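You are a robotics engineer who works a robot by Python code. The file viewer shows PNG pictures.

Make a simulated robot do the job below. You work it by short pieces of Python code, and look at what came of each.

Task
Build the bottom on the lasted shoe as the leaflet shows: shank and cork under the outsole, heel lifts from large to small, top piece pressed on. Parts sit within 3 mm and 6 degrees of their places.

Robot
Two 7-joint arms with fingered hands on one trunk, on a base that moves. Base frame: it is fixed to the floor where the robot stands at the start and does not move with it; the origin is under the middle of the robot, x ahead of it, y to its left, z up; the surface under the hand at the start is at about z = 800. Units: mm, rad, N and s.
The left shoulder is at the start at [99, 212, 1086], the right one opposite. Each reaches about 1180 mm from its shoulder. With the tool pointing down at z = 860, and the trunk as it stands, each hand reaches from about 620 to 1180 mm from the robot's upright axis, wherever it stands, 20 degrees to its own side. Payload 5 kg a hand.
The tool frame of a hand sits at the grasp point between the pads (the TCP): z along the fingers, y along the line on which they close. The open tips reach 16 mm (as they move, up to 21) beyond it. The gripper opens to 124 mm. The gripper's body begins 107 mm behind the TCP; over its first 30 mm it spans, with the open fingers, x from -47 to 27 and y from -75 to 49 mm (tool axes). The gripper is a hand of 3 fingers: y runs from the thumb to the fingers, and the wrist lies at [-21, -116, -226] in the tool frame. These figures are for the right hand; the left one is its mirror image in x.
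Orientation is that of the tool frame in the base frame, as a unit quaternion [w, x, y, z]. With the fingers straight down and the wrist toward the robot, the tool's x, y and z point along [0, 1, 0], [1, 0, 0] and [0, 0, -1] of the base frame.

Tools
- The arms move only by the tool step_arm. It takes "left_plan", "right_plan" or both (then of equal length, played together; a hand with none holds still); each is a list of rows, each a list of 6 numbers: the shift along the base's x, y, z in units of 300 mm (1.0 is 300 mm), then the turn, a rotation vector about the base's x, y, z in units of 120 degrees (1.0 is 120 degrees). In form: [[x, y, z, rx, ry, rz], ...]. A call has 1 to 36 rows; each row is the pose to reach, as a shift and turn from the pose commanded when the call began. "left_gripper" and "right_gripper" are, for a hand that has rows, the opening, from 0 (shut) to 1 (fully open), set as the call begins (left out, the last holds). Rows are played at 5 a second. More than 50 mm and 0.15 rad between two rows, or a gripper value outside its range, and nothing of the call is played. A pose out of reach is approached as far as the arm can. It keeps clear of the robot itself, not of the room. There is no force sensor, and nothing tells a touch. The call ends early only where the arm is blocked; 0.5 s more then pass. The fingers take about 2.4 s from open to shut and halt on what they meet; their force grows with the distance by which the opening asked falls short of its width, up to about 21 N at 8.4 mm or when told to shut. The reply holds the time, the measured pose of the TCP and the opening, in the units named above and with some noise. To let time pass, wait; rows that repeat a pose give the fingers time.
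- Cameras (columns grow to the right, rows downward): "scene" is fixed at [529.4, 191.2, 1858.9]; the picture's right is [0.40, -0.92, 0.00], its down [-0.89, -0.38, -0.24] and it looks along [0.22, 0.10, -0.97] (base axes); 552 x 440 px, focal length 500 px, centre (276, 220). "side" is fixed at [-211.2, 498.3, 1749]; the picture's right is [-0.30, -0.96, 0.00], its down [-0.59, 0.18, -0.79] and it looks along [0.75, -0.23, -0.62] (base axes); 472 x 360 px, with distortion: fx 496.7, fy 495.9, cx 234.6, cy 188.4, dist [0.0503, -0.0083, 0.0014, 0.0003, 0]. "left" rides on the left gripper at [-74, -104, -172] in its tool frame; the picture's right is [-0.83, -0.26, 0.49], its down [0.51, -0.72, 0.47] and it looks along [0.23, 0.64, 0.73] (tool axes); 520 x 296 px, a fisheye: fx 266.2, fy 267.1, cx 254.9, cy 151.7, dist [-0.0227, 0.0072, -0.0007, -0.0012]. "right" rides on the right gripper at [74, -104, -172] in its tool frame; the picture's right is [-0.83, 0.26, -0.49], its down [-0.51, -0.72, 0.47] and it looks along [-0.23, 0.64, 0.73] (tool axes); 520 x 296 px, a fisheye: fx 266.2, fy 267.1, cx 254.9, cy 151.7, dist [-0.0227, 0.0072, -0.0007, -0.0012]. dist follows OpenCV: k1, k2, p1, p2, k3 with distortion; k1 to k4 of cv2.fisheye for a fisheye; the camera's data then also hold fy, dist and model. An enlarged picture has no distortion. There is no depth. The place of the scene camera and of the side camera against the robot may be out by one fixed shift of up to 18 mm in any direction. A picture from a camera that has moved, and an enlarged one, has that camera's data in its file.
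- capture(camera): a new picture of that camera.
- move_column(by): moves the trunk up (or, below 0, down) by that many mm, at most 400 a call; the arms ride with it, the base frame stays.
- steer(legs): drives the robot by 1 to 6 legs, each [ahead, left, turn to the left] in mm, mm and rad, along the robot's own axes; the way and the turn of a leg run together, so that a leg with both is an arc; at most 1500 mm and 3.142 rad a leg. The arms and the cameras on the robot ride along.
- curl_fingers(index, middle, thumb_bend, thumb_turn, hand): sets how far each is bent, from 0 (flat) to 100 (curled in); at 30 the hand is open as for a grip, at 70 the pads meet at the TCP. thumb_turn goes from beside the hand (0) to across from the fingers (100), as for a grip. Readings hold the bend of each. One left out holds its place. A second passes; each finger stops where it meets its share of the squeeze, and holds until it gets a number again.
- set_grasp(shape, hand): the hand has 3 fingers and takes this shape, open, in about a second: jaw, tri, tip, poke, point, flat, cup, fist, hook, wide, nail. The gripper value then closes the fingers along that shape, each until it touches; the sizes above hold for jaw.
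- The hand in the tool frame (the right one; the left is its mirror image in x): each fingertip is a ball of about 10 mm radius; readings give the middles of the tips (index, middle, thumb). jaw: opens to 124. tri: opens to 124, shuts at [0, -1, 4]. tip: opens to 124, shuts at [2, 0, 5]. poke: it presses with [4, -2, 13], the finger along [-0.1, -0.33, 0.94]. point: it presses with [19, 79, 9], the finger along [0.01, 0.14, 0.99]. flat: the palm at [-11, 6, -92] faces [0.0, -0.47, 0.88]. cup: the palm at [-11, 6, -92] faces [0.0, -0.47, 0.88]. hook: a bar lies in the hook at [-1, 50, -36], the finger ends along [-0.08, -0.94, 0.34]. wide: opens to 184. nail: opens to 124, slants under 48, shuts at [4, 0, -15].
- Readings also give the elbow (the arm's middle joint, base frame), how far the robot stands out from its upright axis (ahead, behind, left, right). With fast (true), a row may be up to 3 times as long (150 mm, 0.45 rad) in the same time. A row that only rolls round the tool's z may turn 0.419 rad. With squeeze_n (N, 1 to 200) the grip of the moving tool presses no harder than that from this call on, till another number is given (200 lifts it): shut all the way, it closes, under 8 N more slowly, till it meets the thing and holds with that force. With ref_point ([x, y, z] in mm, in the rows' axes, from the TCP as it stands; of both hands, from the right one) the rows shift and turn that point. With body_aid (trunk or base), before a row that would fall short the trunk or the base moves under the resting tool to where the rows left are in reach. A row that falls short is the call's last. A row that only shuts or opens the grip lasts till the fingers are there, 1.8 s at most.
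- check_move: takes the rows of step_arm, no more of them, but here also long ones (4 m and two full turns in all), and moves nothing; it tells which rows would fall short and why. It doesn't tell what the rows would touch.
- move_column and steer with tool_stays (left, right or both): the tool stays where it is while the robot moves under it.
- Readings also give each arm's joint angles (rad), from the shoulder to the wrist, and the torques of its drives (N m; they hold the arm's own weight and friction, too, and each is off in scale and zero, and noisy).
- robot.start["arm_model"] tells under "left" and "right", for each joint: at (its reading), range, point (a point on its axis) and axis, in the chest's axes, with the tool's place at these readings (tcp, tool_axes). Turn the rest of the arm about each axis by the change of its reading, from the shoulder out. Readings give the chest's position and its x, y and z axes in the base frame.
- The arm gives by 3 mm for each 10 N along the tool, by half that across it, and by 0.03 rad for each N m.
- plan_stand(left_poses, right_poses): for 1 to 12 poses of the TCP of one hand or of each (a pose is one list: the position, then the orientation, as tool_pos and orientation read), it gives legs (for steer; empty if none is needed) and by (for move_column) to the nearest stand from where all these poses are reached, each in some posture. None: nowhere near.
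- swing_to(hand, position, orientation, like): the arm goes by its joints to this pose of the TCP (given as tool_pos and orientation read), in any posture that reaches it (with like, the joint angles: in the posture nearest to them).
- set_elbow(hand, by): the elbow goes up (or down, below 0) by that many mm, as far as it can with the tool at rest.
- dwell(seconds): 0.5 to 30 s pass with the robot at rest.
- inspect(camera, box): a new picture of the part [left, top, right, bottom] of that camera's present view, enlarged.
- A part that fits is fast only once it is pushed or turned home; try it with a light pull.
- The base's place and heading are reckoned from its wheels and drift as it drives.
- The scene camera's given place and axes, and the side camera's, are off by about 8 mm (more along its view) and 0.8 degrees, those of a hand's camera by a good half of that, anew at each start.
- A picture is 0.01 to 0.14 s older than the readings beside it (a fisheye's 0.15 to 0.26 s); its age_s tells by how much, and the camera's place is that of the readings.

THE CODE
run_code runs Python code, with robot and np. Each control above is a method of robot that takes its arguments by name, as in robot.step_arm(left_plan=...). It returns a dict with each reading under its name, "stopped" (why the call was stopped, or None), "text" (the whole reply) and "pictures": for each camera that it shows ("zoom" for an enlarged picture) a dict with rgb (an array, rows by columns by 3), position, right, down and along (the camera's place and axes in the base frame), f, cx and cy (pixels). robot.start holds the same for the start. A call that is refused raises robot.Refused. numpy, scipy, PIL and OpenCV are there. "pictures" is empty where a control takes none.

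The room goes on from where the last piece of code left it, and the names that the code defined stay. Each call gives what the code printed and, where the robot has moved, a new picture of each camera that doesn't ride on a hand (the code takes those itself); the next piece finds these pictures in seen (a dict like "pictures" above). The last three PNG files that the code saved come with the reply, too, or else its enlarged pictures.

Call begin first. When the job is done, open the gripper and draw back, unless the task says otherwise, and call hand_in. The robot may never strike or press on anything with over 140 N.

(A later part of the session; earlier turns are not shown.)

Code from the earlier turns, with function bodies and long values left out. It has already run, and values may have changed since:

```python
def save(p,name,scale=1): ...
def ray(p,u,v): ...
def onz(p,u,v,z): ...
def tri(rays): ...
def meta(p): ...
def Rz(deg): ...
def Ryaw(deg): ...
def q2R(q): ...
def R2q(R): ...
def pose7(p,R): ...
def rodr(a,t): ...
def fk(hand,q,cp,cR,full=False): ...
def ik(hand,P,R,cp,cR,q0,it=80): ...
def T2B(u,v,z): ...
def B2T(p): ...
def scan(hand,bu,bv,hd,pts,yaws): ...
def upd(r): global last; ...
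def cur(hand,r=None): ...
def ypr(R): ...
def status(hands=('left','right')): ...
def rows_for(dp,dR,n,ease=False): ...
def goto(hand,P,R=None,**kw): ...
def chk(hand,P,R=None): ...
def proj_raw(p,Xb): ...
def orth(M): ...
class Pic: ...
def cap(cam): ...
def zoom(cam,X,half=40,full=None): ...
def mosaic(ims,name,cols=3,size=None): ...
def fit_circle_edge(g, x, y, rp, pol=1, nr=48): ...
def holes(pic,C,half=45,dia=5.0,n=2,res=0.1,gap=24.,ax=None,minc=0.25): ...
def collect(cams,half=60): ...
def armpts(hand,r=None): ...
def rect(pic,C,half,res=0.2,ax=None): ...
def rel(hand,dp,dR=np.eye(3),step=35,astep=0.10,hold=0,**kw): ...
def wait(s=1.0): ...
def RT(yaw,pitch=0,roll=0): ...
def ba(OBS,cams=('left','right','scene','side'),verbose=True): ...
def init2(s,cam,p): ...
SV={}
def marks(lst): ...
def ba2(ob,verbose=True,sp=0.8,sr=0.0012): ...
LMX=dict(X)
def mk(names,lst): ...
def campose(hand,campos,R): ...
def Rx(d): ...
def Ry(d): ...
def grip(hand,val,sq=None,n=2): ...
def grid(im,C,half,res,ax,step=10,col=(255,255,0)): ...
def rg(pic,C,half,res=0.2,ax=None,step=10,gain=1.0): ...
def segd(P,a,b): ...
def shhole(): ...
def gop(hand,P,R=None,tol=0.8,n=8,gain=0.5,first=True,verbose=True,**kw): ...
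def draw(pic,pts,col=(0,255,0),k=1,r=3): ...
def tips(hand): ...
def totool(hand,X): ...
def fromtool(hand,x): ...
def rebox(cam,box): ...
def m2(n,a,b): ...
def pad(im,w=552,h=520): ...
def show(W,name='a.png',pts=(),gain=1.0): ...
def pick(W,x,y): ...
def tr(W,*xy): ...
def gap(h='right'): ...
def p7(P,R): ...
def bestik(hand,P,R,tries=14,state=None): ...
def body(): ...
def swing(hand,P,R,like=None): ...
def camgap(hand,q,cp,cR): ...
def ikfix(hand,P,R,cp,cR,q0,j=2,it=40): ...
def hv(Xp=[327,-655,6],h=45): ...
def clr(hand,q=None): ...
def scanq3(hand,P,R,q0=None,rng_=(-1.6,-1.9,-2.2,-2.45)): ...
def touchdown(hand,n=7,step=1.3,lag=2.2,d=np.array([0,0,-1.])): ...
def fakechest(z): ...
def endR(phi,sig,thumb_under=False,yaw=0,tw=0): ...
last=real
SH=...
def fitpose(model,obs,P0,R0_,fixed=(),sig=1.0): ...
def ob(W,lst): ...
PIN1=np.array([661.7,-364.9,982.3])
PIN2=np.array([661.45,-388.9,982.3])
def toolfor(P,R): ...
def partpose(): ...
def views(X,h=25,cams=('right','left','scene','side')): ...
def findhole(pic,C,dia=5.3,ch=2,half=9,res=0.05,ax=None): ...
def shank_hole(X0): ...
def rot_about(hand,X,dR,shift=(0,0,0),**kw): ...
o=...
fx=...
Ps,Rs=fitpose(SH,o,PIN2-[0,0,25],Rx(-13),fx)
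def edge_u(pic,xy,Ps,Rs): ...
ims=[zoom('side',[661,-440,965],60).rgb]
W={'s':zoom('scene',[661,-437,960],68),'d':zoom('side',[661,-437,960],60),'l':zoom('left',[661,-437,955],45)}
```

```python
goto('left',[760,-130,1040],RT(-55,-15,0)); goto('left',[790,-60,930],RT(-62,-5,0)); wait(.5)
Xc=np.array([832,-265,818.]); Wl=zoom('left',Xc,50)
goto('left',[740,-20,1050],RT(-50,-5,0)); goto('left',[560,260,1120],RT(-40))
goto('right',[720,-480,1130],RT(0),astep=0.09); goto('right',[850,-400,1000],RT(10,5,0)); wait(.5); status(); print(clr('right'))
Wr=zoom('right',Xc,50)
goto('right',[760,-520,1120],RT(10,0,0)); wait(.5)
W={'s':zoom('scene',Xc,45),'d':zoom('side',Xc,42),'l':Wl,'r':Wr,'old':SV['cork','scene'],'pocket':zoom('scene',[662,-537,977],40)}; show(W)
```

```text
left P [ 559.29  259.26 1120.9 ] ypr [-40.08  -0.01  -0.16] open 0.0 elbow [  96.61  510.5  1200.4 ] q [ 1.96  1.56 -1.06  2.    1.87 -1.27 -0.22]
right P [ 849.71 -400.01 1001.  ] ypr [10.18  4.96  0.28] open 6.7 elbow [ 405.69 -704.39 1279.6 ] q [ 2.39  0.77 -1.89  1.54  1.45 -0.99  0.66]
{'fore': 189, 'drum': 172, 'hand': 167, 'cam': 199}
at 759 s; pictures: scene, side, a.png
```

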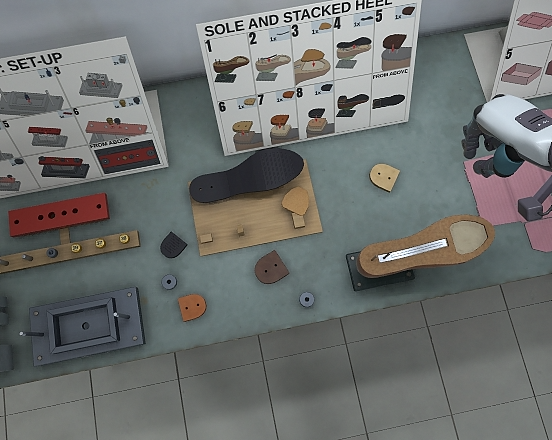

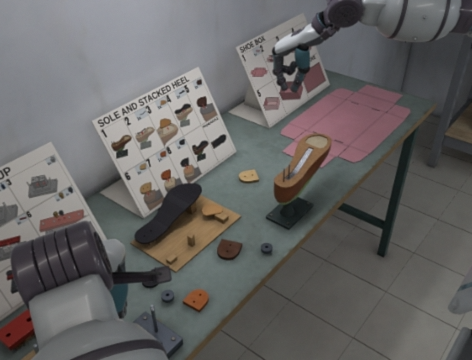

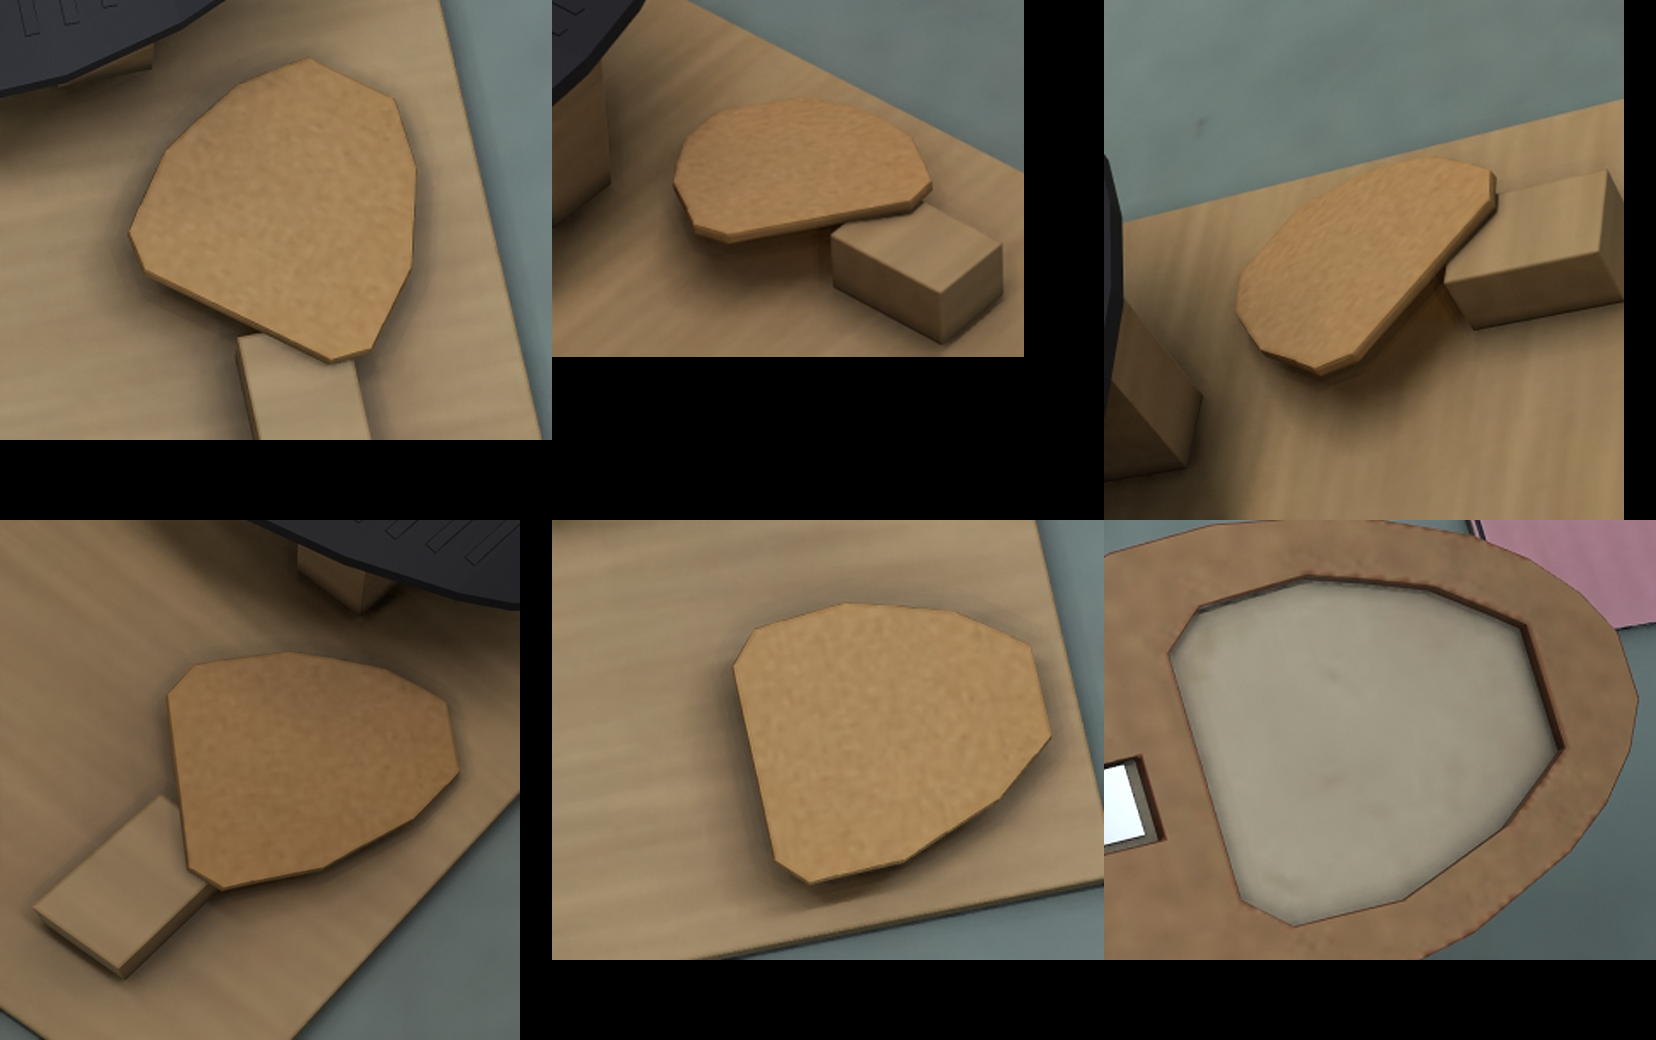

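```python
CN=['c1','c2','c3','c3b','c4','c5','c6','c6b','c7','c8']
def onslope(pk,zf):
    z=zf(-270)
    for i in range(4): X=pk[0].onz(pk[1],pk[2],z); z=zf(X[1])
    return X
old=np.array([onslope(pick(W,*p),lambda v:np.interp(v,[-300,-258,-238],[820.5,823.9,824])) for p in [(733,666),(755,629),(845,603),(956,612),(1031,645),(1052,735),(1001,797),(906,859),(810,881),(775,859)]])
pock=np.array([onslope(pick(W,*p),lambda v:np.interp(v,[-570,-525,-505],[974.1,977.5,977.6])) for p in [(1168,654),(1199,606),(1307,575),(1428,586),(1526,624),(1565,748),(1505,827),(1405,900),(1295,927),(1241,899)]])
print(np.c_[old-old.mean(0),pock-pock.mean(0)]); print(old.mean(0),pock.mean(0))
CK=dict(zip(CN,old-old.mean(0)))
cs=[(146,268),(129,232),(166,151),(238,85),(308,58),(395,97),(416,168),(412,265),(371,348),(332,358)]
cr=[(167,694),(194,665),(288,652),(385,669),(447,701),(460,770),(413,818),(325,865),(222,887),(188,866)]
o=ob(W,[(n,*p) for n,p in zip(CN,cs)]+[(n,*p) for n,p in zip(CN,cr)]+[('c1',727,235),('c2',696,226),('c8',913,200),('c7',931,181)])
Pc,Rc=fitpose(CK,o,Xc,Rz(50)); print(np.array([Pc+Rc@CK[n] for n in CN]))
CKm={n:CK[m]*[-1,1,-1] for n,m in zip(CN,CN[::-1])}; fitpose(CKm,o,Xc,Rz(50))
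```

```text
[[ 19.16  28.2    1.31  20.5   29.64   1.31]
 [ 25.96  22.07   1.28  27.62  21.83   1.27]
 [ 27.69   2.6    0.7   29.16   1.45   0.56]
 [ 21.5  -19.66  -1.1   23.11 -19.34  -1.02]
 [ 11.62 -33.41  -2.18  13.17 -34.54  -2.16]
 [ -8.03 -33.27  -2.18  -9.44 -34.32  -2.15]
 [-18.9  -19.87  -1.12 -20.76 -19.3   -1.01]
 [-27.97   2.29   0.68 -29.57   2.19   0.61]
 [-28.51  22.53   1.29 -30.2   22.36   1.27]
 [-22.53  28.52   1.32 -23.6   30.     1.31]]
[ 796.05 -266.98  822.68] [ 663.55 -535.16  976.29]
fit P [ 835.23 -268.99  818.17] yaw,pitch,roll [51.18  2.29 10.68] maxres 0.69 {'right': array([-0.8, -0.5, -0.5])}
[[ 825.99 -236.65  823.92]
 [ 834.92 -235.17  822.48]
 [ 850.72 -245.87  818.23]
 [ 863.47 -264.38  812.59]
 [ 867.56 -280.52  809.37]
 [ 855.15 -295.74  810.18]
 [ 838.33 -295.96  814.14]
 [ 816.09 -289.39  820.37]
 [ 800.45 -277.28  824.74]
 [ 799.64 -268.9   825.64]]
fit P [ 834.81 -269.08  818.9 ] yaw,pitch,roll [54.3  -4.93 15.72] maxres 2.73 {'right': array([-2. , -1.2,  4.2])}
at 759 s; pictures: none, as the robot has not moved
```

```python
Rpk=RT(-40,-8,0); tl=np.array([-4.3,3.5,5.0]); Xp=np.array([813.5,-267,822.6+9.3]); Ppk=Xp-Rpk@tl
goto('left',[760,-100,1020],Rpk); goto('left',Ppk+[0,0,80],Rpk); gop('left',Ppk+[0,0,15],Rpk,step=20,tol=1.2); gop('left',Ppk+[0,0,4],Rpk,step=5,tol=0.8); print(clr('left'),tips('left')[0]); status(['left'])
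touchdown('left',n=6,step=1.0,lag=1.3)
Xv=np.array([815,-265,822.]); W=views(Xv,50,('left','right','scene')); show(W)
```

```text
it 2 err [0.33 0.4  1.14] [-0.3   0.18  0.13]
it 3 err [ 0.38  0.12 -0.26] [0.18 0.02 0.16]
{'fore': 165, 'drum': 129, 'hand': 98, 'cam': 100} [ 813.   -265.07  836.48]
left P [ 813.46 -260.91  840.1 ] ypr [-39.85  -7.87   0.13] open 0.0 elbow [ 474.86  221.81 1054.1 ] q [ 1.79  0.48 -1.4   1.58  0.94 -0.87  0.5 ]
cmd 1.0 got 0.0 [ 814.35 -260.31  840.1 ] [-3.5, 1.8, 3.9] [-9.3, -4.4, -49.8] [46.83  0.88  6.27 -0.62  1.34]
cmd 2.0 got 0.0 [ 814.35 -260.31  840.1 ] [-3.5, 1.8, 3.9] [-9.3, -4.4, -49.8] [46.92  1.99  5.55 -0.68  1.27]
at 774 s; pictures: scene, side, a.png
```

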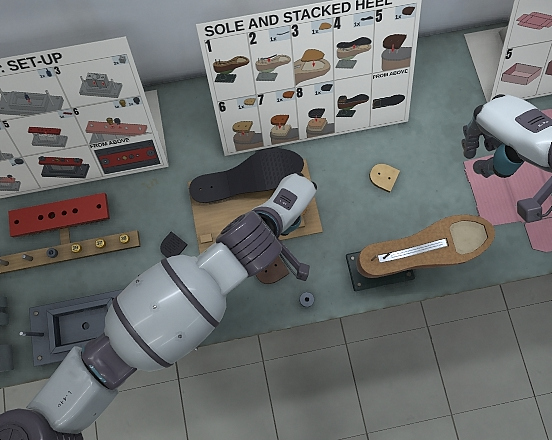

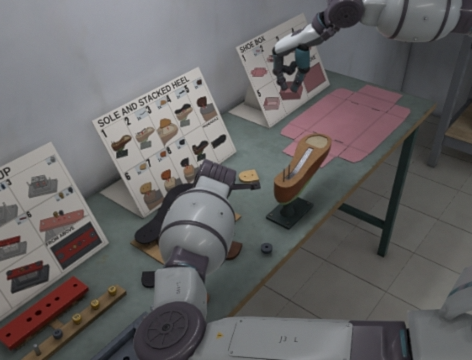

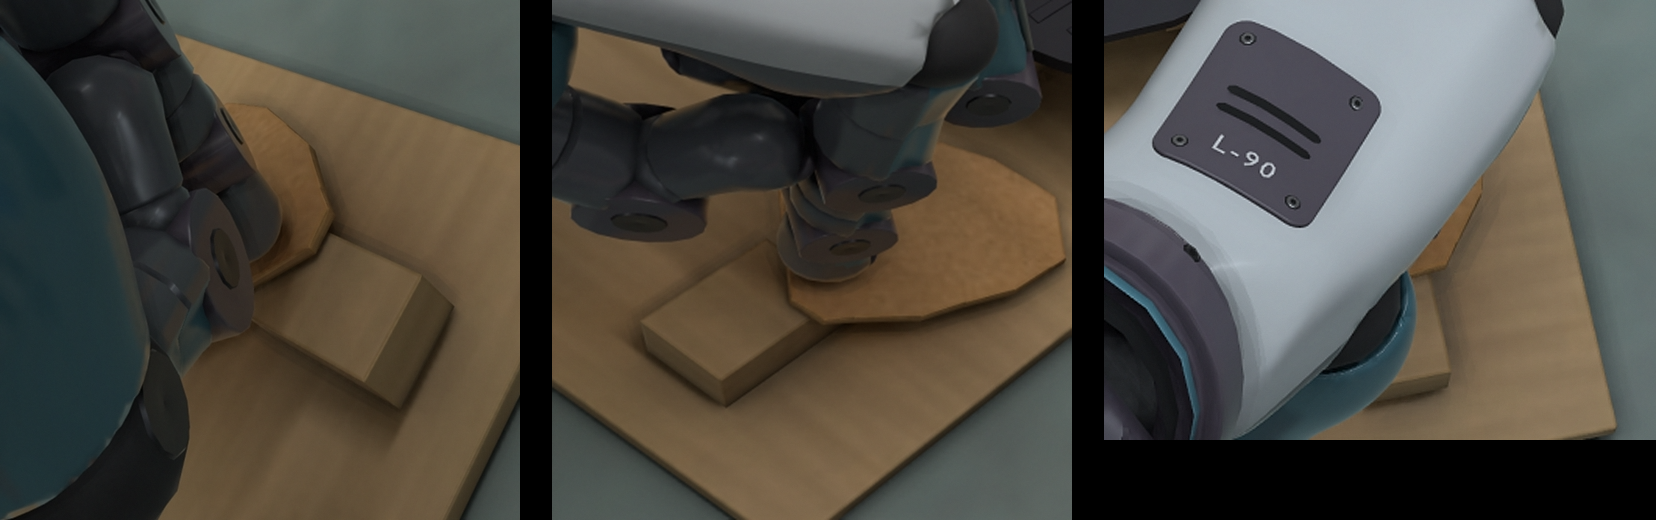

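```python
def touch2(hand,n=8,step=1.0,d=np.array([0,0,-1.])):
    f0=np.array(last[hand+'_fingertips'])
    for i in range(n):
        rel(hand,d*step,hold=1); wait(.5); f=np.array(last[hand+'_fingertips']); ch=np.abs(f-f0).max(1)
        print(i,cur(hand)[0],ch,np.array(last[hand+'_joint torques'])[[0,4,5]])
        if ch.max()>0.05: return True
    return False
touch2('left')
rel('left',[0,0,-0.8]); ims=[zoom('right',Xv,50).rgb]
rel('left',[-12,1.5,2.5],step=2); wait(.5); print(cur('left')[0],tips('left')[0],last['left_joint torques']); ims+=[zoom('right',Xv,50).rgb,zoom('left',Xv,50).rgb]
mosaic(ims,'a.png',3)
```

```text
0 [ 812.1  -260.95  837.5 ] [0. 0. 0.] [47.54 -0.62  1.15]
1 [ 812.1  -260.95  837.3 ] [0. 0. 0.] [44.72 -0.43  0.99]
2 [ 812.1  -260.95  837.2 ] [0. 0. 0.] [43.19 -0.18  0.82]
3 [ 812.97 -262.15  837.  ] [2.4 0.  0.6] [42.31 -0.42  0.46]
[ 801.35 -259.65  837.  ] [ 801.22 -266.08  832.03] [43.53, 3.34, 17.01, 6.73, -0.3, 0.51, 0.11]
at 782 s; pictures: scene, side, a.png
```

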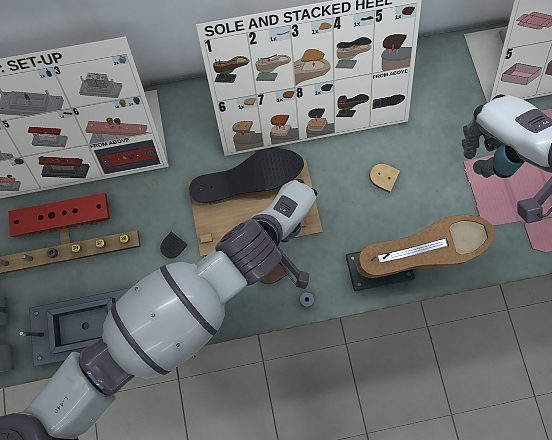

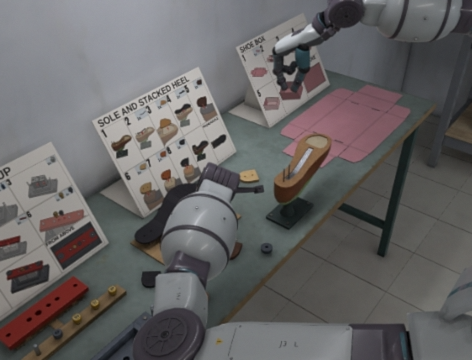

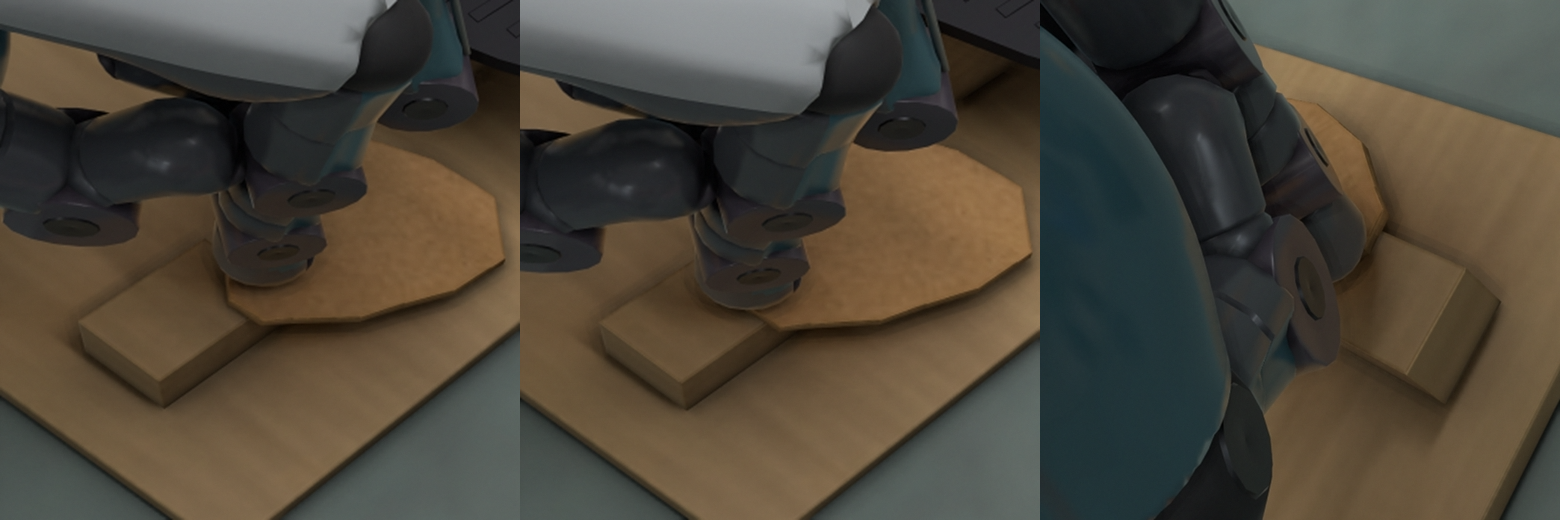

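```python
rel('left',[0,0,8],step=3); rel('left',[-20,20,90]); goto('left',[740,-20,1050],RT(-50,-5,0)); goto('left',[560,260,1120],RT(-40)); wait(.5)
pts=[Pc+Rc@CK[n] for n in CN]
W={'s':zoom('scene',Xc,45),'d':zoom('side',Xc,42),'r':zoom('right',Xc,50)}; show(W,pts=pts)
# outsole near edge, true position
sc=zoom('scene',[880,-230,860],80); sd=zoom('side',[880,-230,860],80)
mosaic([rg(sc,[880,-230,866],(75,45),0.2,None,10,1.4),rg(sd,[880,-230,866],(75,45),0.2,None,10,1.4)],'b.png',2)
```

```text
at 789 s; pictures: scene, side, a.png, b.png
```

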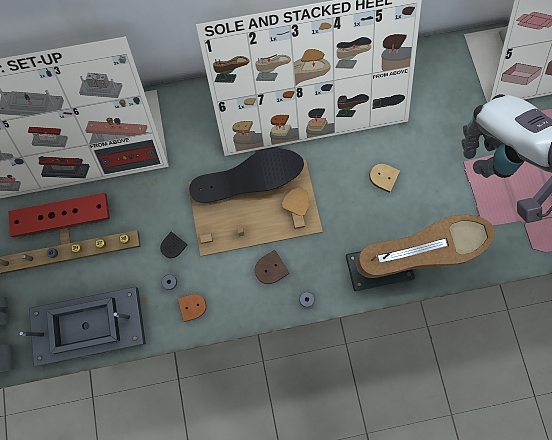

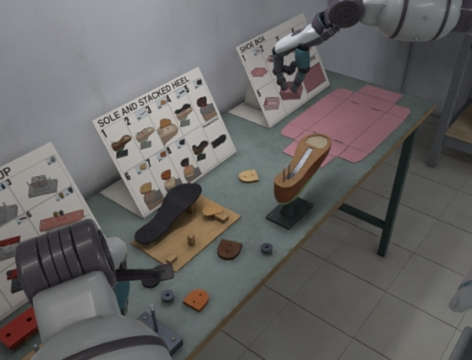

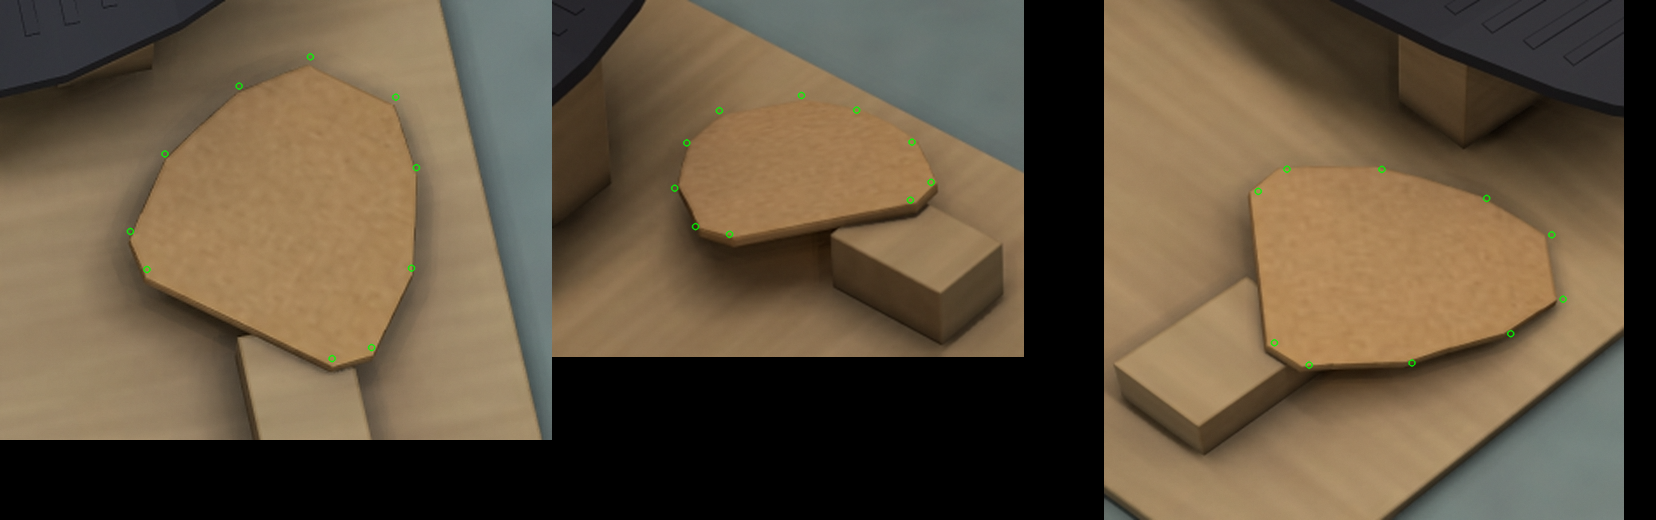

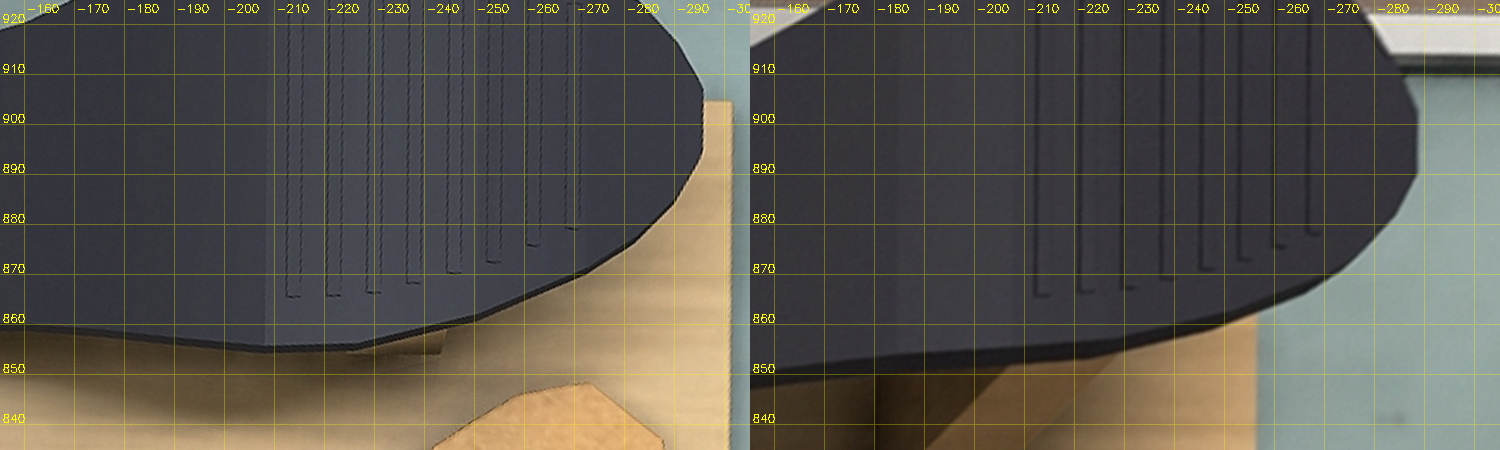

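```python
cs=[(147,279),(129,241),(165,160),(237,94),(308,66),(394,105),(416,175),(413,272),(373,355),(333,367)]
o=ob(W,[(n,*p) for n,p in zip(CN,cs)]+[('c1',733,239),('c2',701,229),('c8',918,204),('c7',937,185),('c1',1249,195),('c2',1281,168),('c8',1266,346),('c7',1301,365),('c5',1556,302)])
Pc,Rc=fitpose(CK,o,Pc,Rc); pts=np.array([Pc+Rc@CK[n] for n in CN]); print(pts[[0,1,2,6,7,8,9]])
upd(robot.set_grasp(shape='jaw',hand='right')); grip('right',0.53,sq=200,n=6); print(last['right_fingertips'])
Rg=RT(90,-4.3,0); Pg=np.array([823.6,-266.8,823.9]); scanq3('right',Pg,Rg,None,(-1.9,-2.2))
goto('right',[815,-275,1050],Rg,astep=0.09); goto('right',Pg+[-4,0,75],Rg,step=25); wait(.5); status(['right']); print(clr('right'))
W=views([835,-250,845],65); show(W,pts=list(pts))
```

```text
fit P [ 833.53 -268.66  817.97] yaw,pitch,roll [51.49  2.14 11.03] maxres 0.72 {'right': array([-0.2, -0.2, -0.3])}
[[ 824.14 -236.4   823.94]
 [ 833.06 -234.87  822.48]
 [ 848.9  -245.47  818.13]
 [ 836.75 -295.6   813.78]
 [ 814.5  -289.18  820.12]
 [ 798.81 -277.17  824.6 ]
 [ 797.96 -268.8   825.56]]
[[9.0, 42.3, 5.2], [-15.5, 43.6, 4.7], [-0.2, -44.1, 3.3]]
True [ 2.09  0.54 -1.9   1.16  2.43 -0.94 -1.32] elbow [ 477. -609. 1172.] {'fore': 34, 'drum': 99, 'hand': 98, 'cam': 56} 95
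True [ 2.24  0.47 -2.2   1.16  2.76 -0.86 -1.49] elbow [ 487. -585. 1225.] {'fore': 51, 'drum': 99, 'hand': 98, 'cam': 56} 99
right P [ 820.79 -268.96  901.6 ] ypr [89.82 -4.21  0.02] open 66.2 elbow [ 465.2  -629.88 1157.2 ] q [ 2.02  0.59 -1.59  1.23  2.17 -1.1  -1.12]
{'fore': 76, 'drum': 138, 'hand': 116, 'cam': 99}
at 799 s; pictures: scene, side, a.png
```

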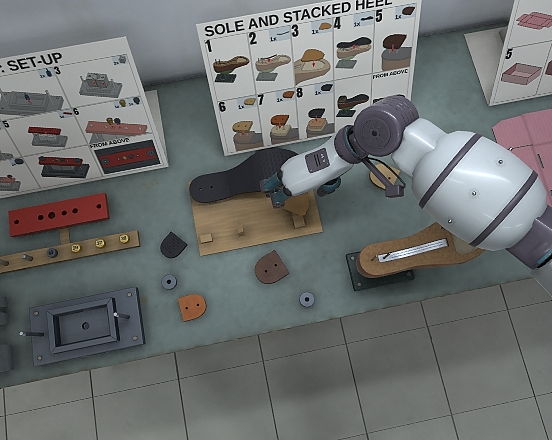

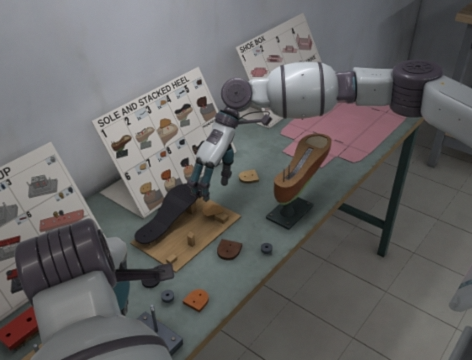

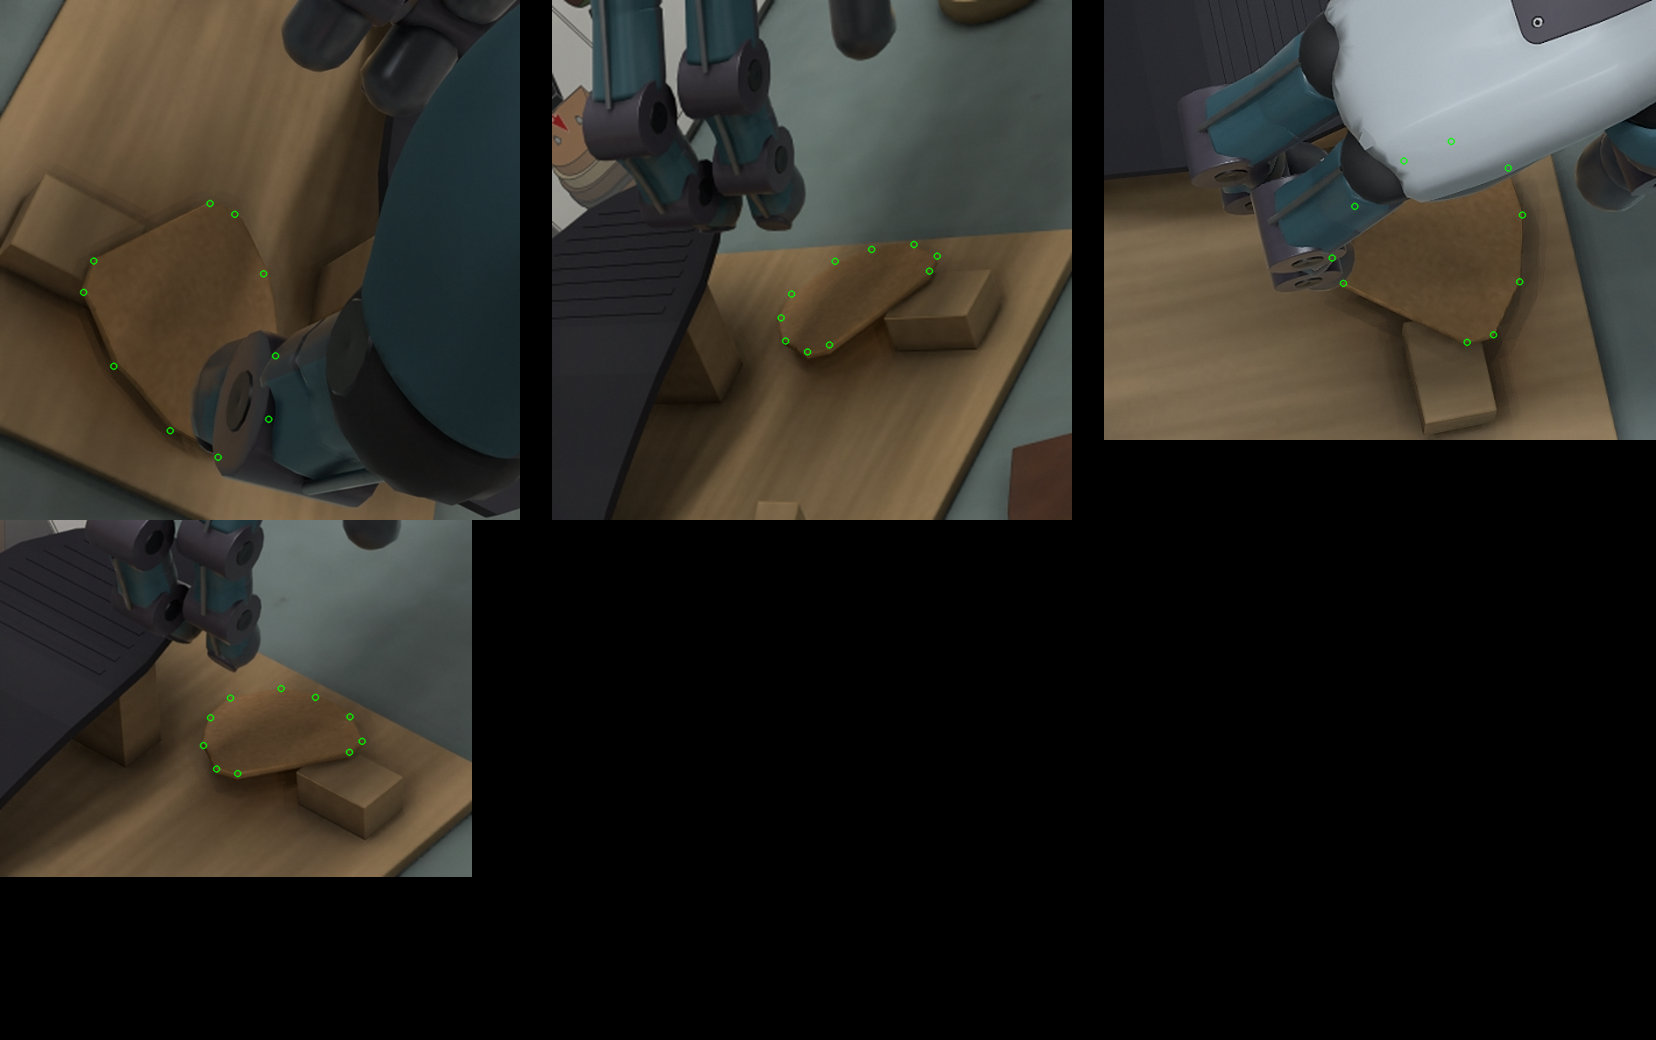

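```python
upd(robot.set_elbow(hand='right',by=70))
Rg=Ry(-1.0)@RT(90,-4.3,0); Pg=np.array([822.6,-266.8,824.0])
gop('right',Pg+[-3,0,25],Rg,step=12,tol=1.2); gop('right',Pg+[-2,0,6],Rg,step=6,tol=0.9); status(['right']); print(clr('right'),tips('right'))
W={'l':zoom('left',[840,-225,850],50),'r':zoom('right',[822,-262,822],50),'d':zoom('side',[835,-240,845],55)}; show(W,gain=1.3,pts=list(pts))
```

```text
it 1 err [-0.56 -0.11 -0.2 ] [ 0.26 -0.16 -0.22]
it 2 err [-0.03 -0.19 -0.4 ] [ 0.15 -0.13 -0.22]
right P [ 820.57 -266.99  829.6 ] ypr [89.87 -4.45 -1.13] open 66.2 elbow [ 477.02 -617.74 1181.1 ] q [ 2.1   0.55 -1.92  1.2   2.44 -0.91 -1.32]
{'fore': 39, 'drum': 96, 'hand': 94, 'cam': 55} [array([ 811.77, -224.38,  827.52]), array([ 836.26, -223.21,  828.6 ]), array([ 820.73, -310.7 ,  822.89])]
at 808 s; pictures: scene, side, a.png
```

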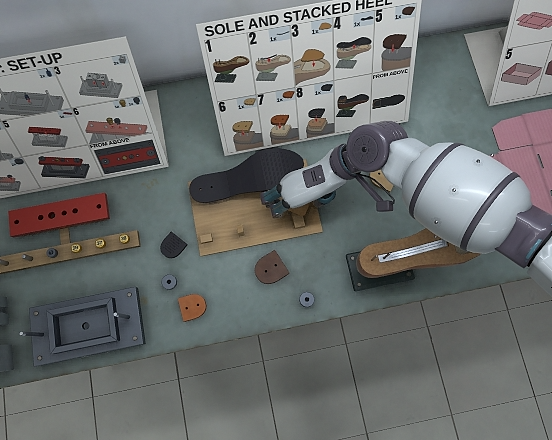

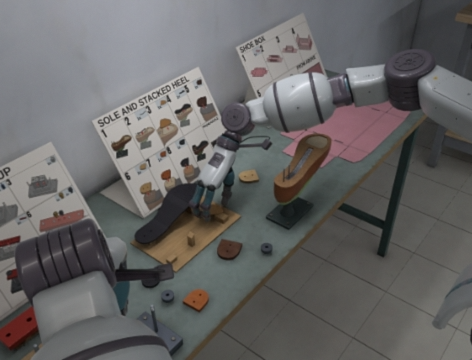

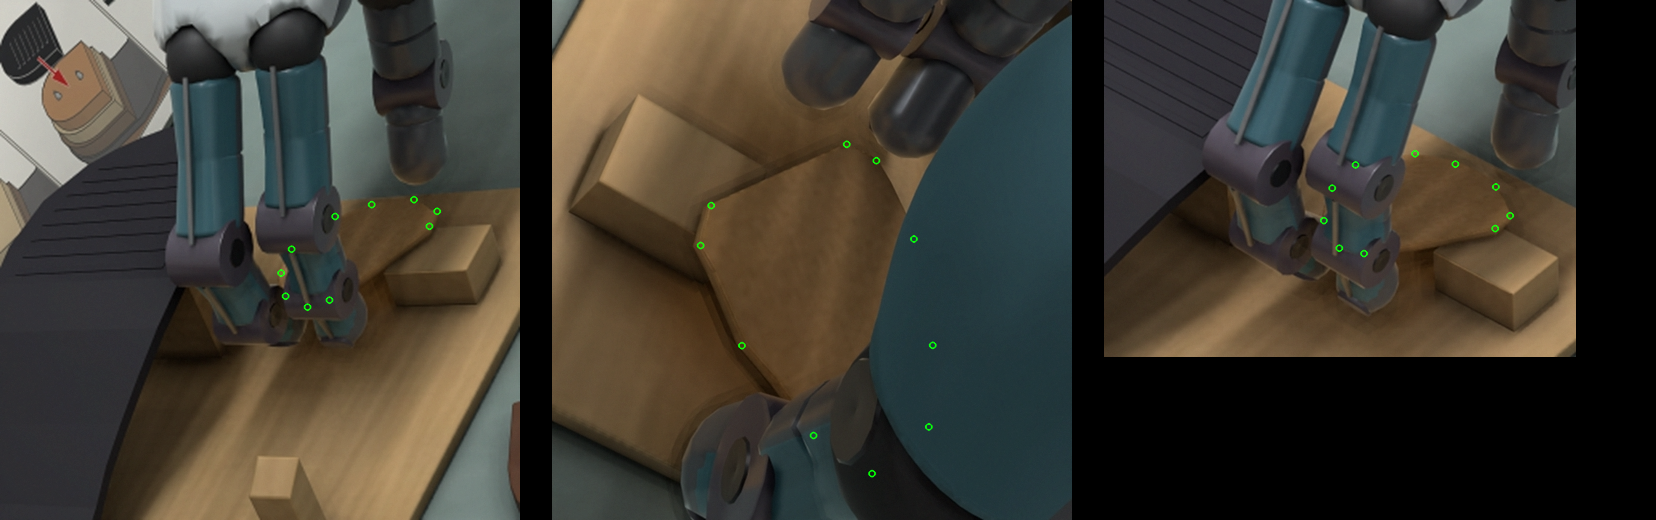

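```python
print('middle PIP near face',tr(W,(238,253),(1281,172))); print('index PIP near face',tr(W,(329,219),(1384,187))); print('middle DIP',tr(W,(275,319),(1298,246)))
print(W['l'].proj(np.array([[850,-205,872],[855,-205,872],[860,-205,872],[856,-205,866]])))
```

```text
middle PIP near face (array([ 831.64, -210.33,  870.83]), array([0.06, 0.06]))
index PIP near face (array([ 802.43, -223.89,  870.74]), array([0.14, 0.14]))
middle DIP (array([ 838.11, -222.1 ,  829.37]), array([0.12, 0.12]))
[[186.07 264.86]
 [174.17 265.53]
 [162.38 266.19]
 [177.96 278.84]]
at 808 s; pictures: none, as the robot has not moved
```

```python
Pg=np.array([823.0,-266.8,823.6])
gop('right',Pg,Rg,step=3,tol=0.7,n=5); print(tips('right'))
c=cap('right').proj(fromtool('right',[8,0,5])); BOX=[int(c[0]-62),int(c[1]-62),int(c[0]+52),int(c[1]+62)]; i0=rebox('right',BOX)
grip('right',0.0,sq=4,n=8); wait(.5); print(last['right_opening'],last['right_fingertips'],tips('right')); i1=rebox('right',BOX)
rel('right',[-1,0,7],step=2.5); wait(.5); print(last['right_opening'],last['right_fingertips']); i2=rebox('right',BOX)
show({'a':i0,'b':i1,'c':i2},gain=1.4)
```

```text
it 0 err [0.35 0.69 0.2 ] [-0.07 -0.08  0.14]
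[array([ 814.29, -223.56,  821.56]), array([ 838.77, -222.24,  822.62]), array([ 823.79, -309.84,  817.26])]
47.2 [[8.7, 27.1, 4.9], [-15.3, 29.8, 5.2], [0.3, -41.0, 3.2]] [array([ 815.43, -239.53,  821.05]), array([ 839.42, -236.75,  821.4 ]), array([ 824.07, -307.54,  817.88])]
46.9 [[8.7, 27.1, 4.9], [-15.3, 29.8, 5.2], [0.3, -41.0, 3.2]]
at 814 s; pictures: scene, side, a.png
```

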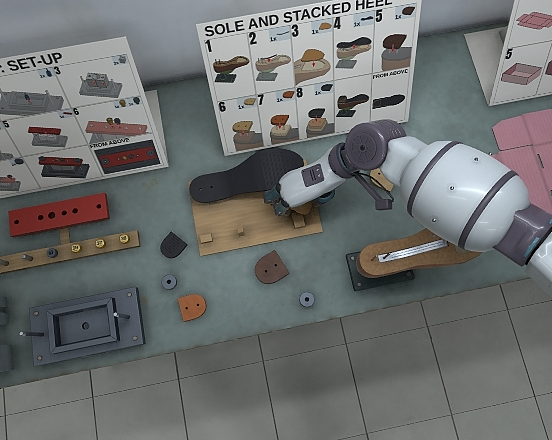

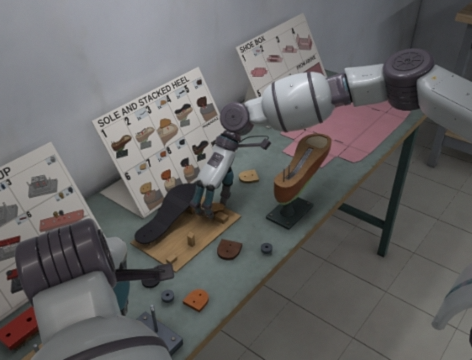

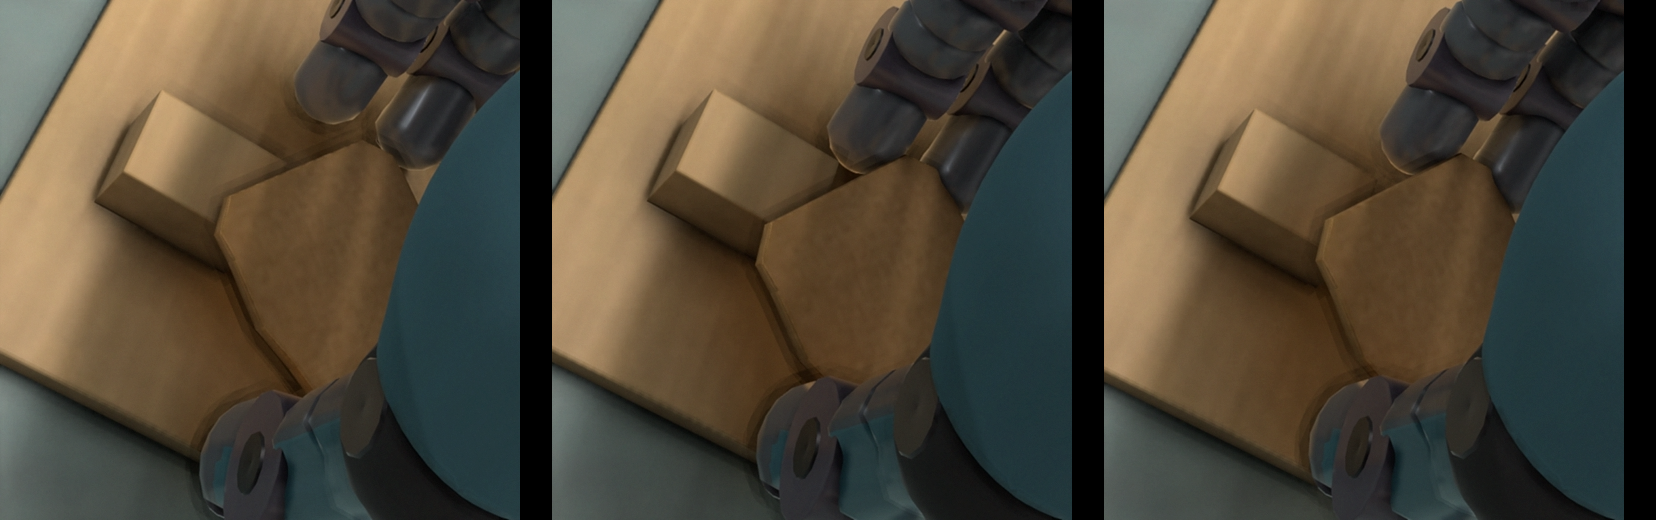

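```python
Pt_,Rt_=cur('right'); inP=Rt_.T@(Pc+[0,-5,7]-Pt_); inR=Rt_.T@Rc
goto('right',*toolfor([822,-272,835],Rz(51)@Rx(3)),step=6,astep=0.04)
goto('right',*toolfor([794,-262,832],Rz(51)),step=8,astep=0.04); wait(.5); i0=rebox('right',BOX); print(clr('right'),last['right_opening'])
wait(15); rel('right',[0,0,8]); rel('right',[0,0,-8]); wait(.5); i1=rebox('right',BOX); print(last['right_opening'],last['right_fingertips'])
X_=partpose()[0]; W={'a':i0,'b':i1,'l':zoom('left',X_,45),'s':zoom('scene',X_,50),'d':zoom('side',X_,45)}; show(W,gain=1.4)
```

```text
{'fore': 54, 'drum': 52, 'hand': 52, 'cam': 1} 46.5
45.9 [[8.7, 27.1, 4.9], [-15.8, 29.3, 5.0], [-1.0, -40.8, 4.0]]
at 834 s; pictures: scene, side, a.png
```

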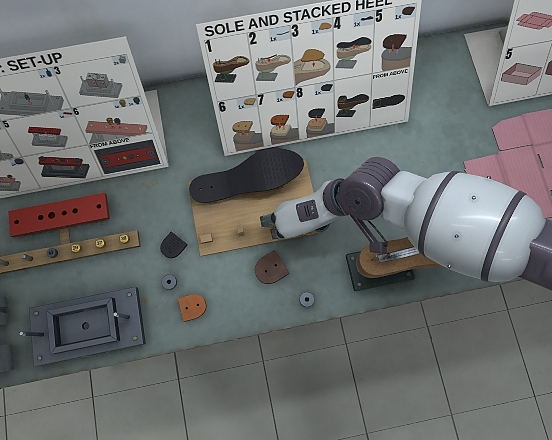

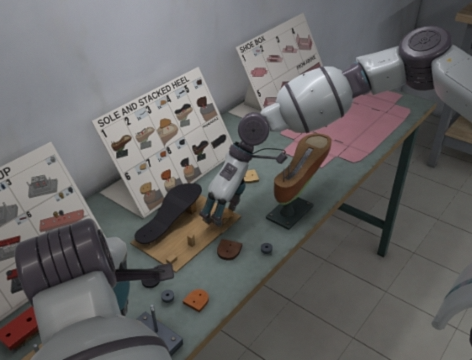

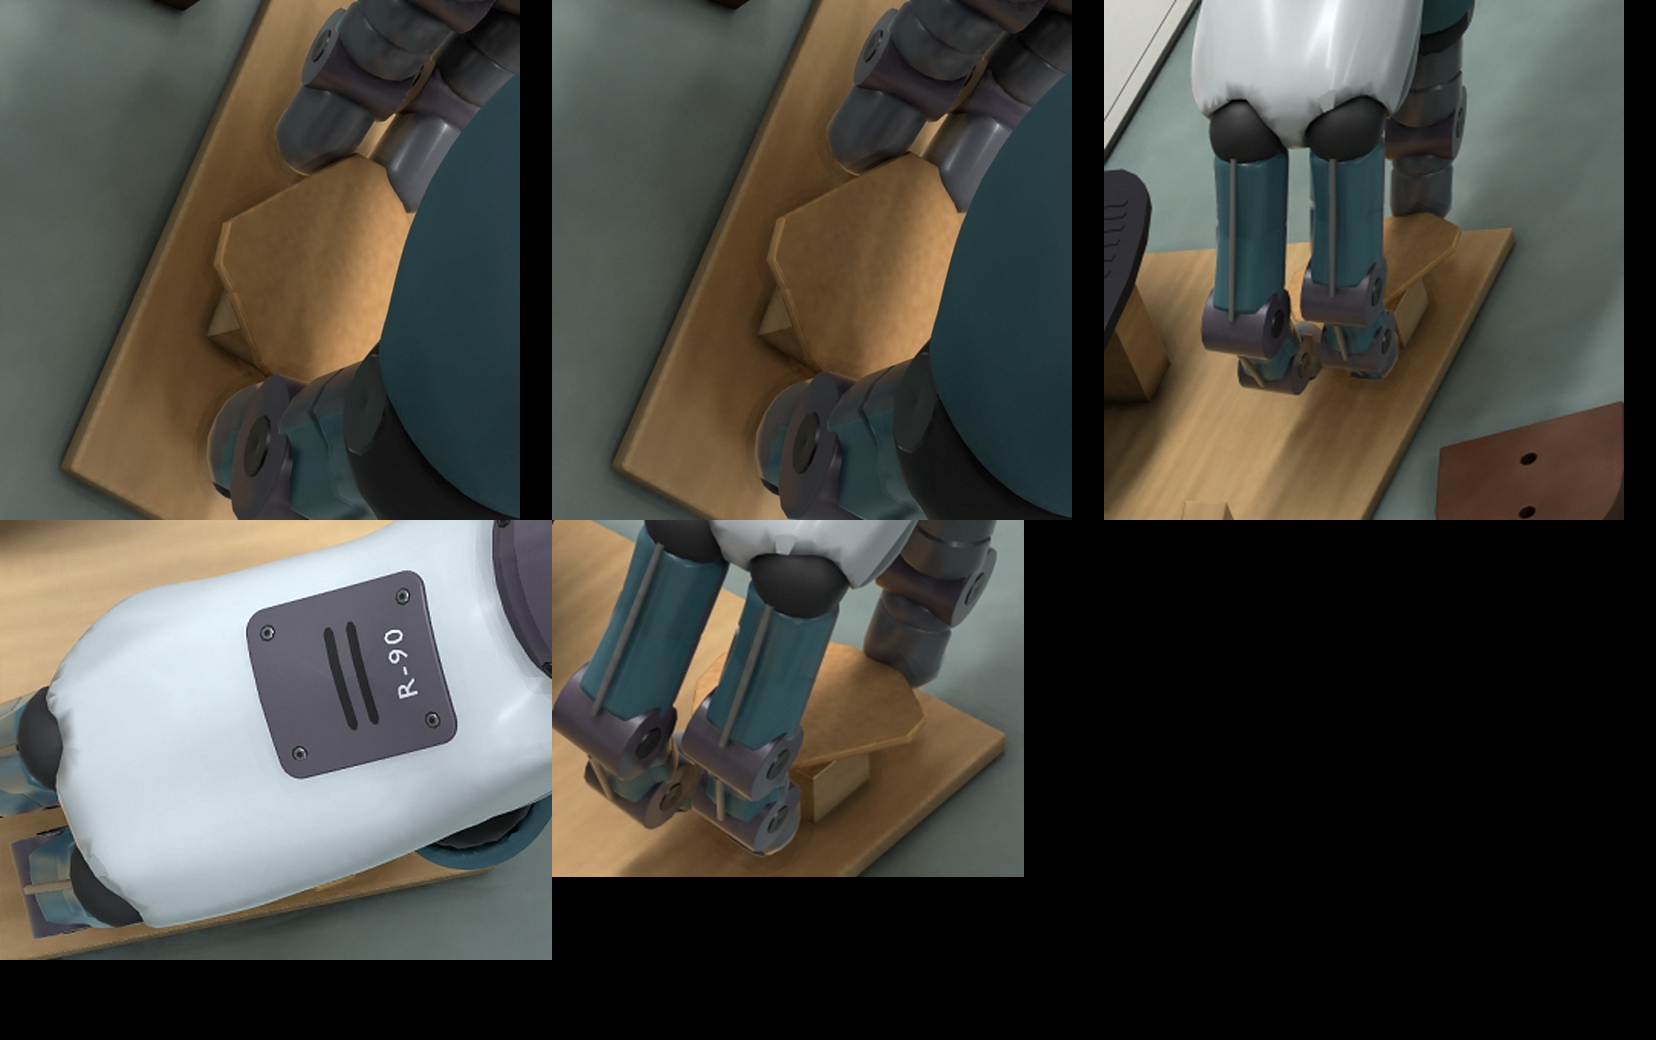

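```python
rel('right',[3,0,-6.5],step=2); wait(.5); print(partpose()[0],clr('right'))
grip('right',0.53,n=4); rel('right',[6,0,70],step=15); goto('right',[800,-330,1050],RT(51),astep=0.09); wait(.5)
Xc=np.array([796,-264,826.]); Wr=zoom('right',Xc,50)
goto('right',[760,-520,1120],RT(20,0,0)); wait(.5)
W={'s':zoom('scene',Xc,45),'d':zoom('side',Xc,42),'r':Wr}; show(W)
```

```text
[ 798.16 -261.25  825.8 ] {'fore': 49, 'drum': 51, 'hand': 53, 'cam': 3}
at 844 s; pictures: scene, side, a.png
```

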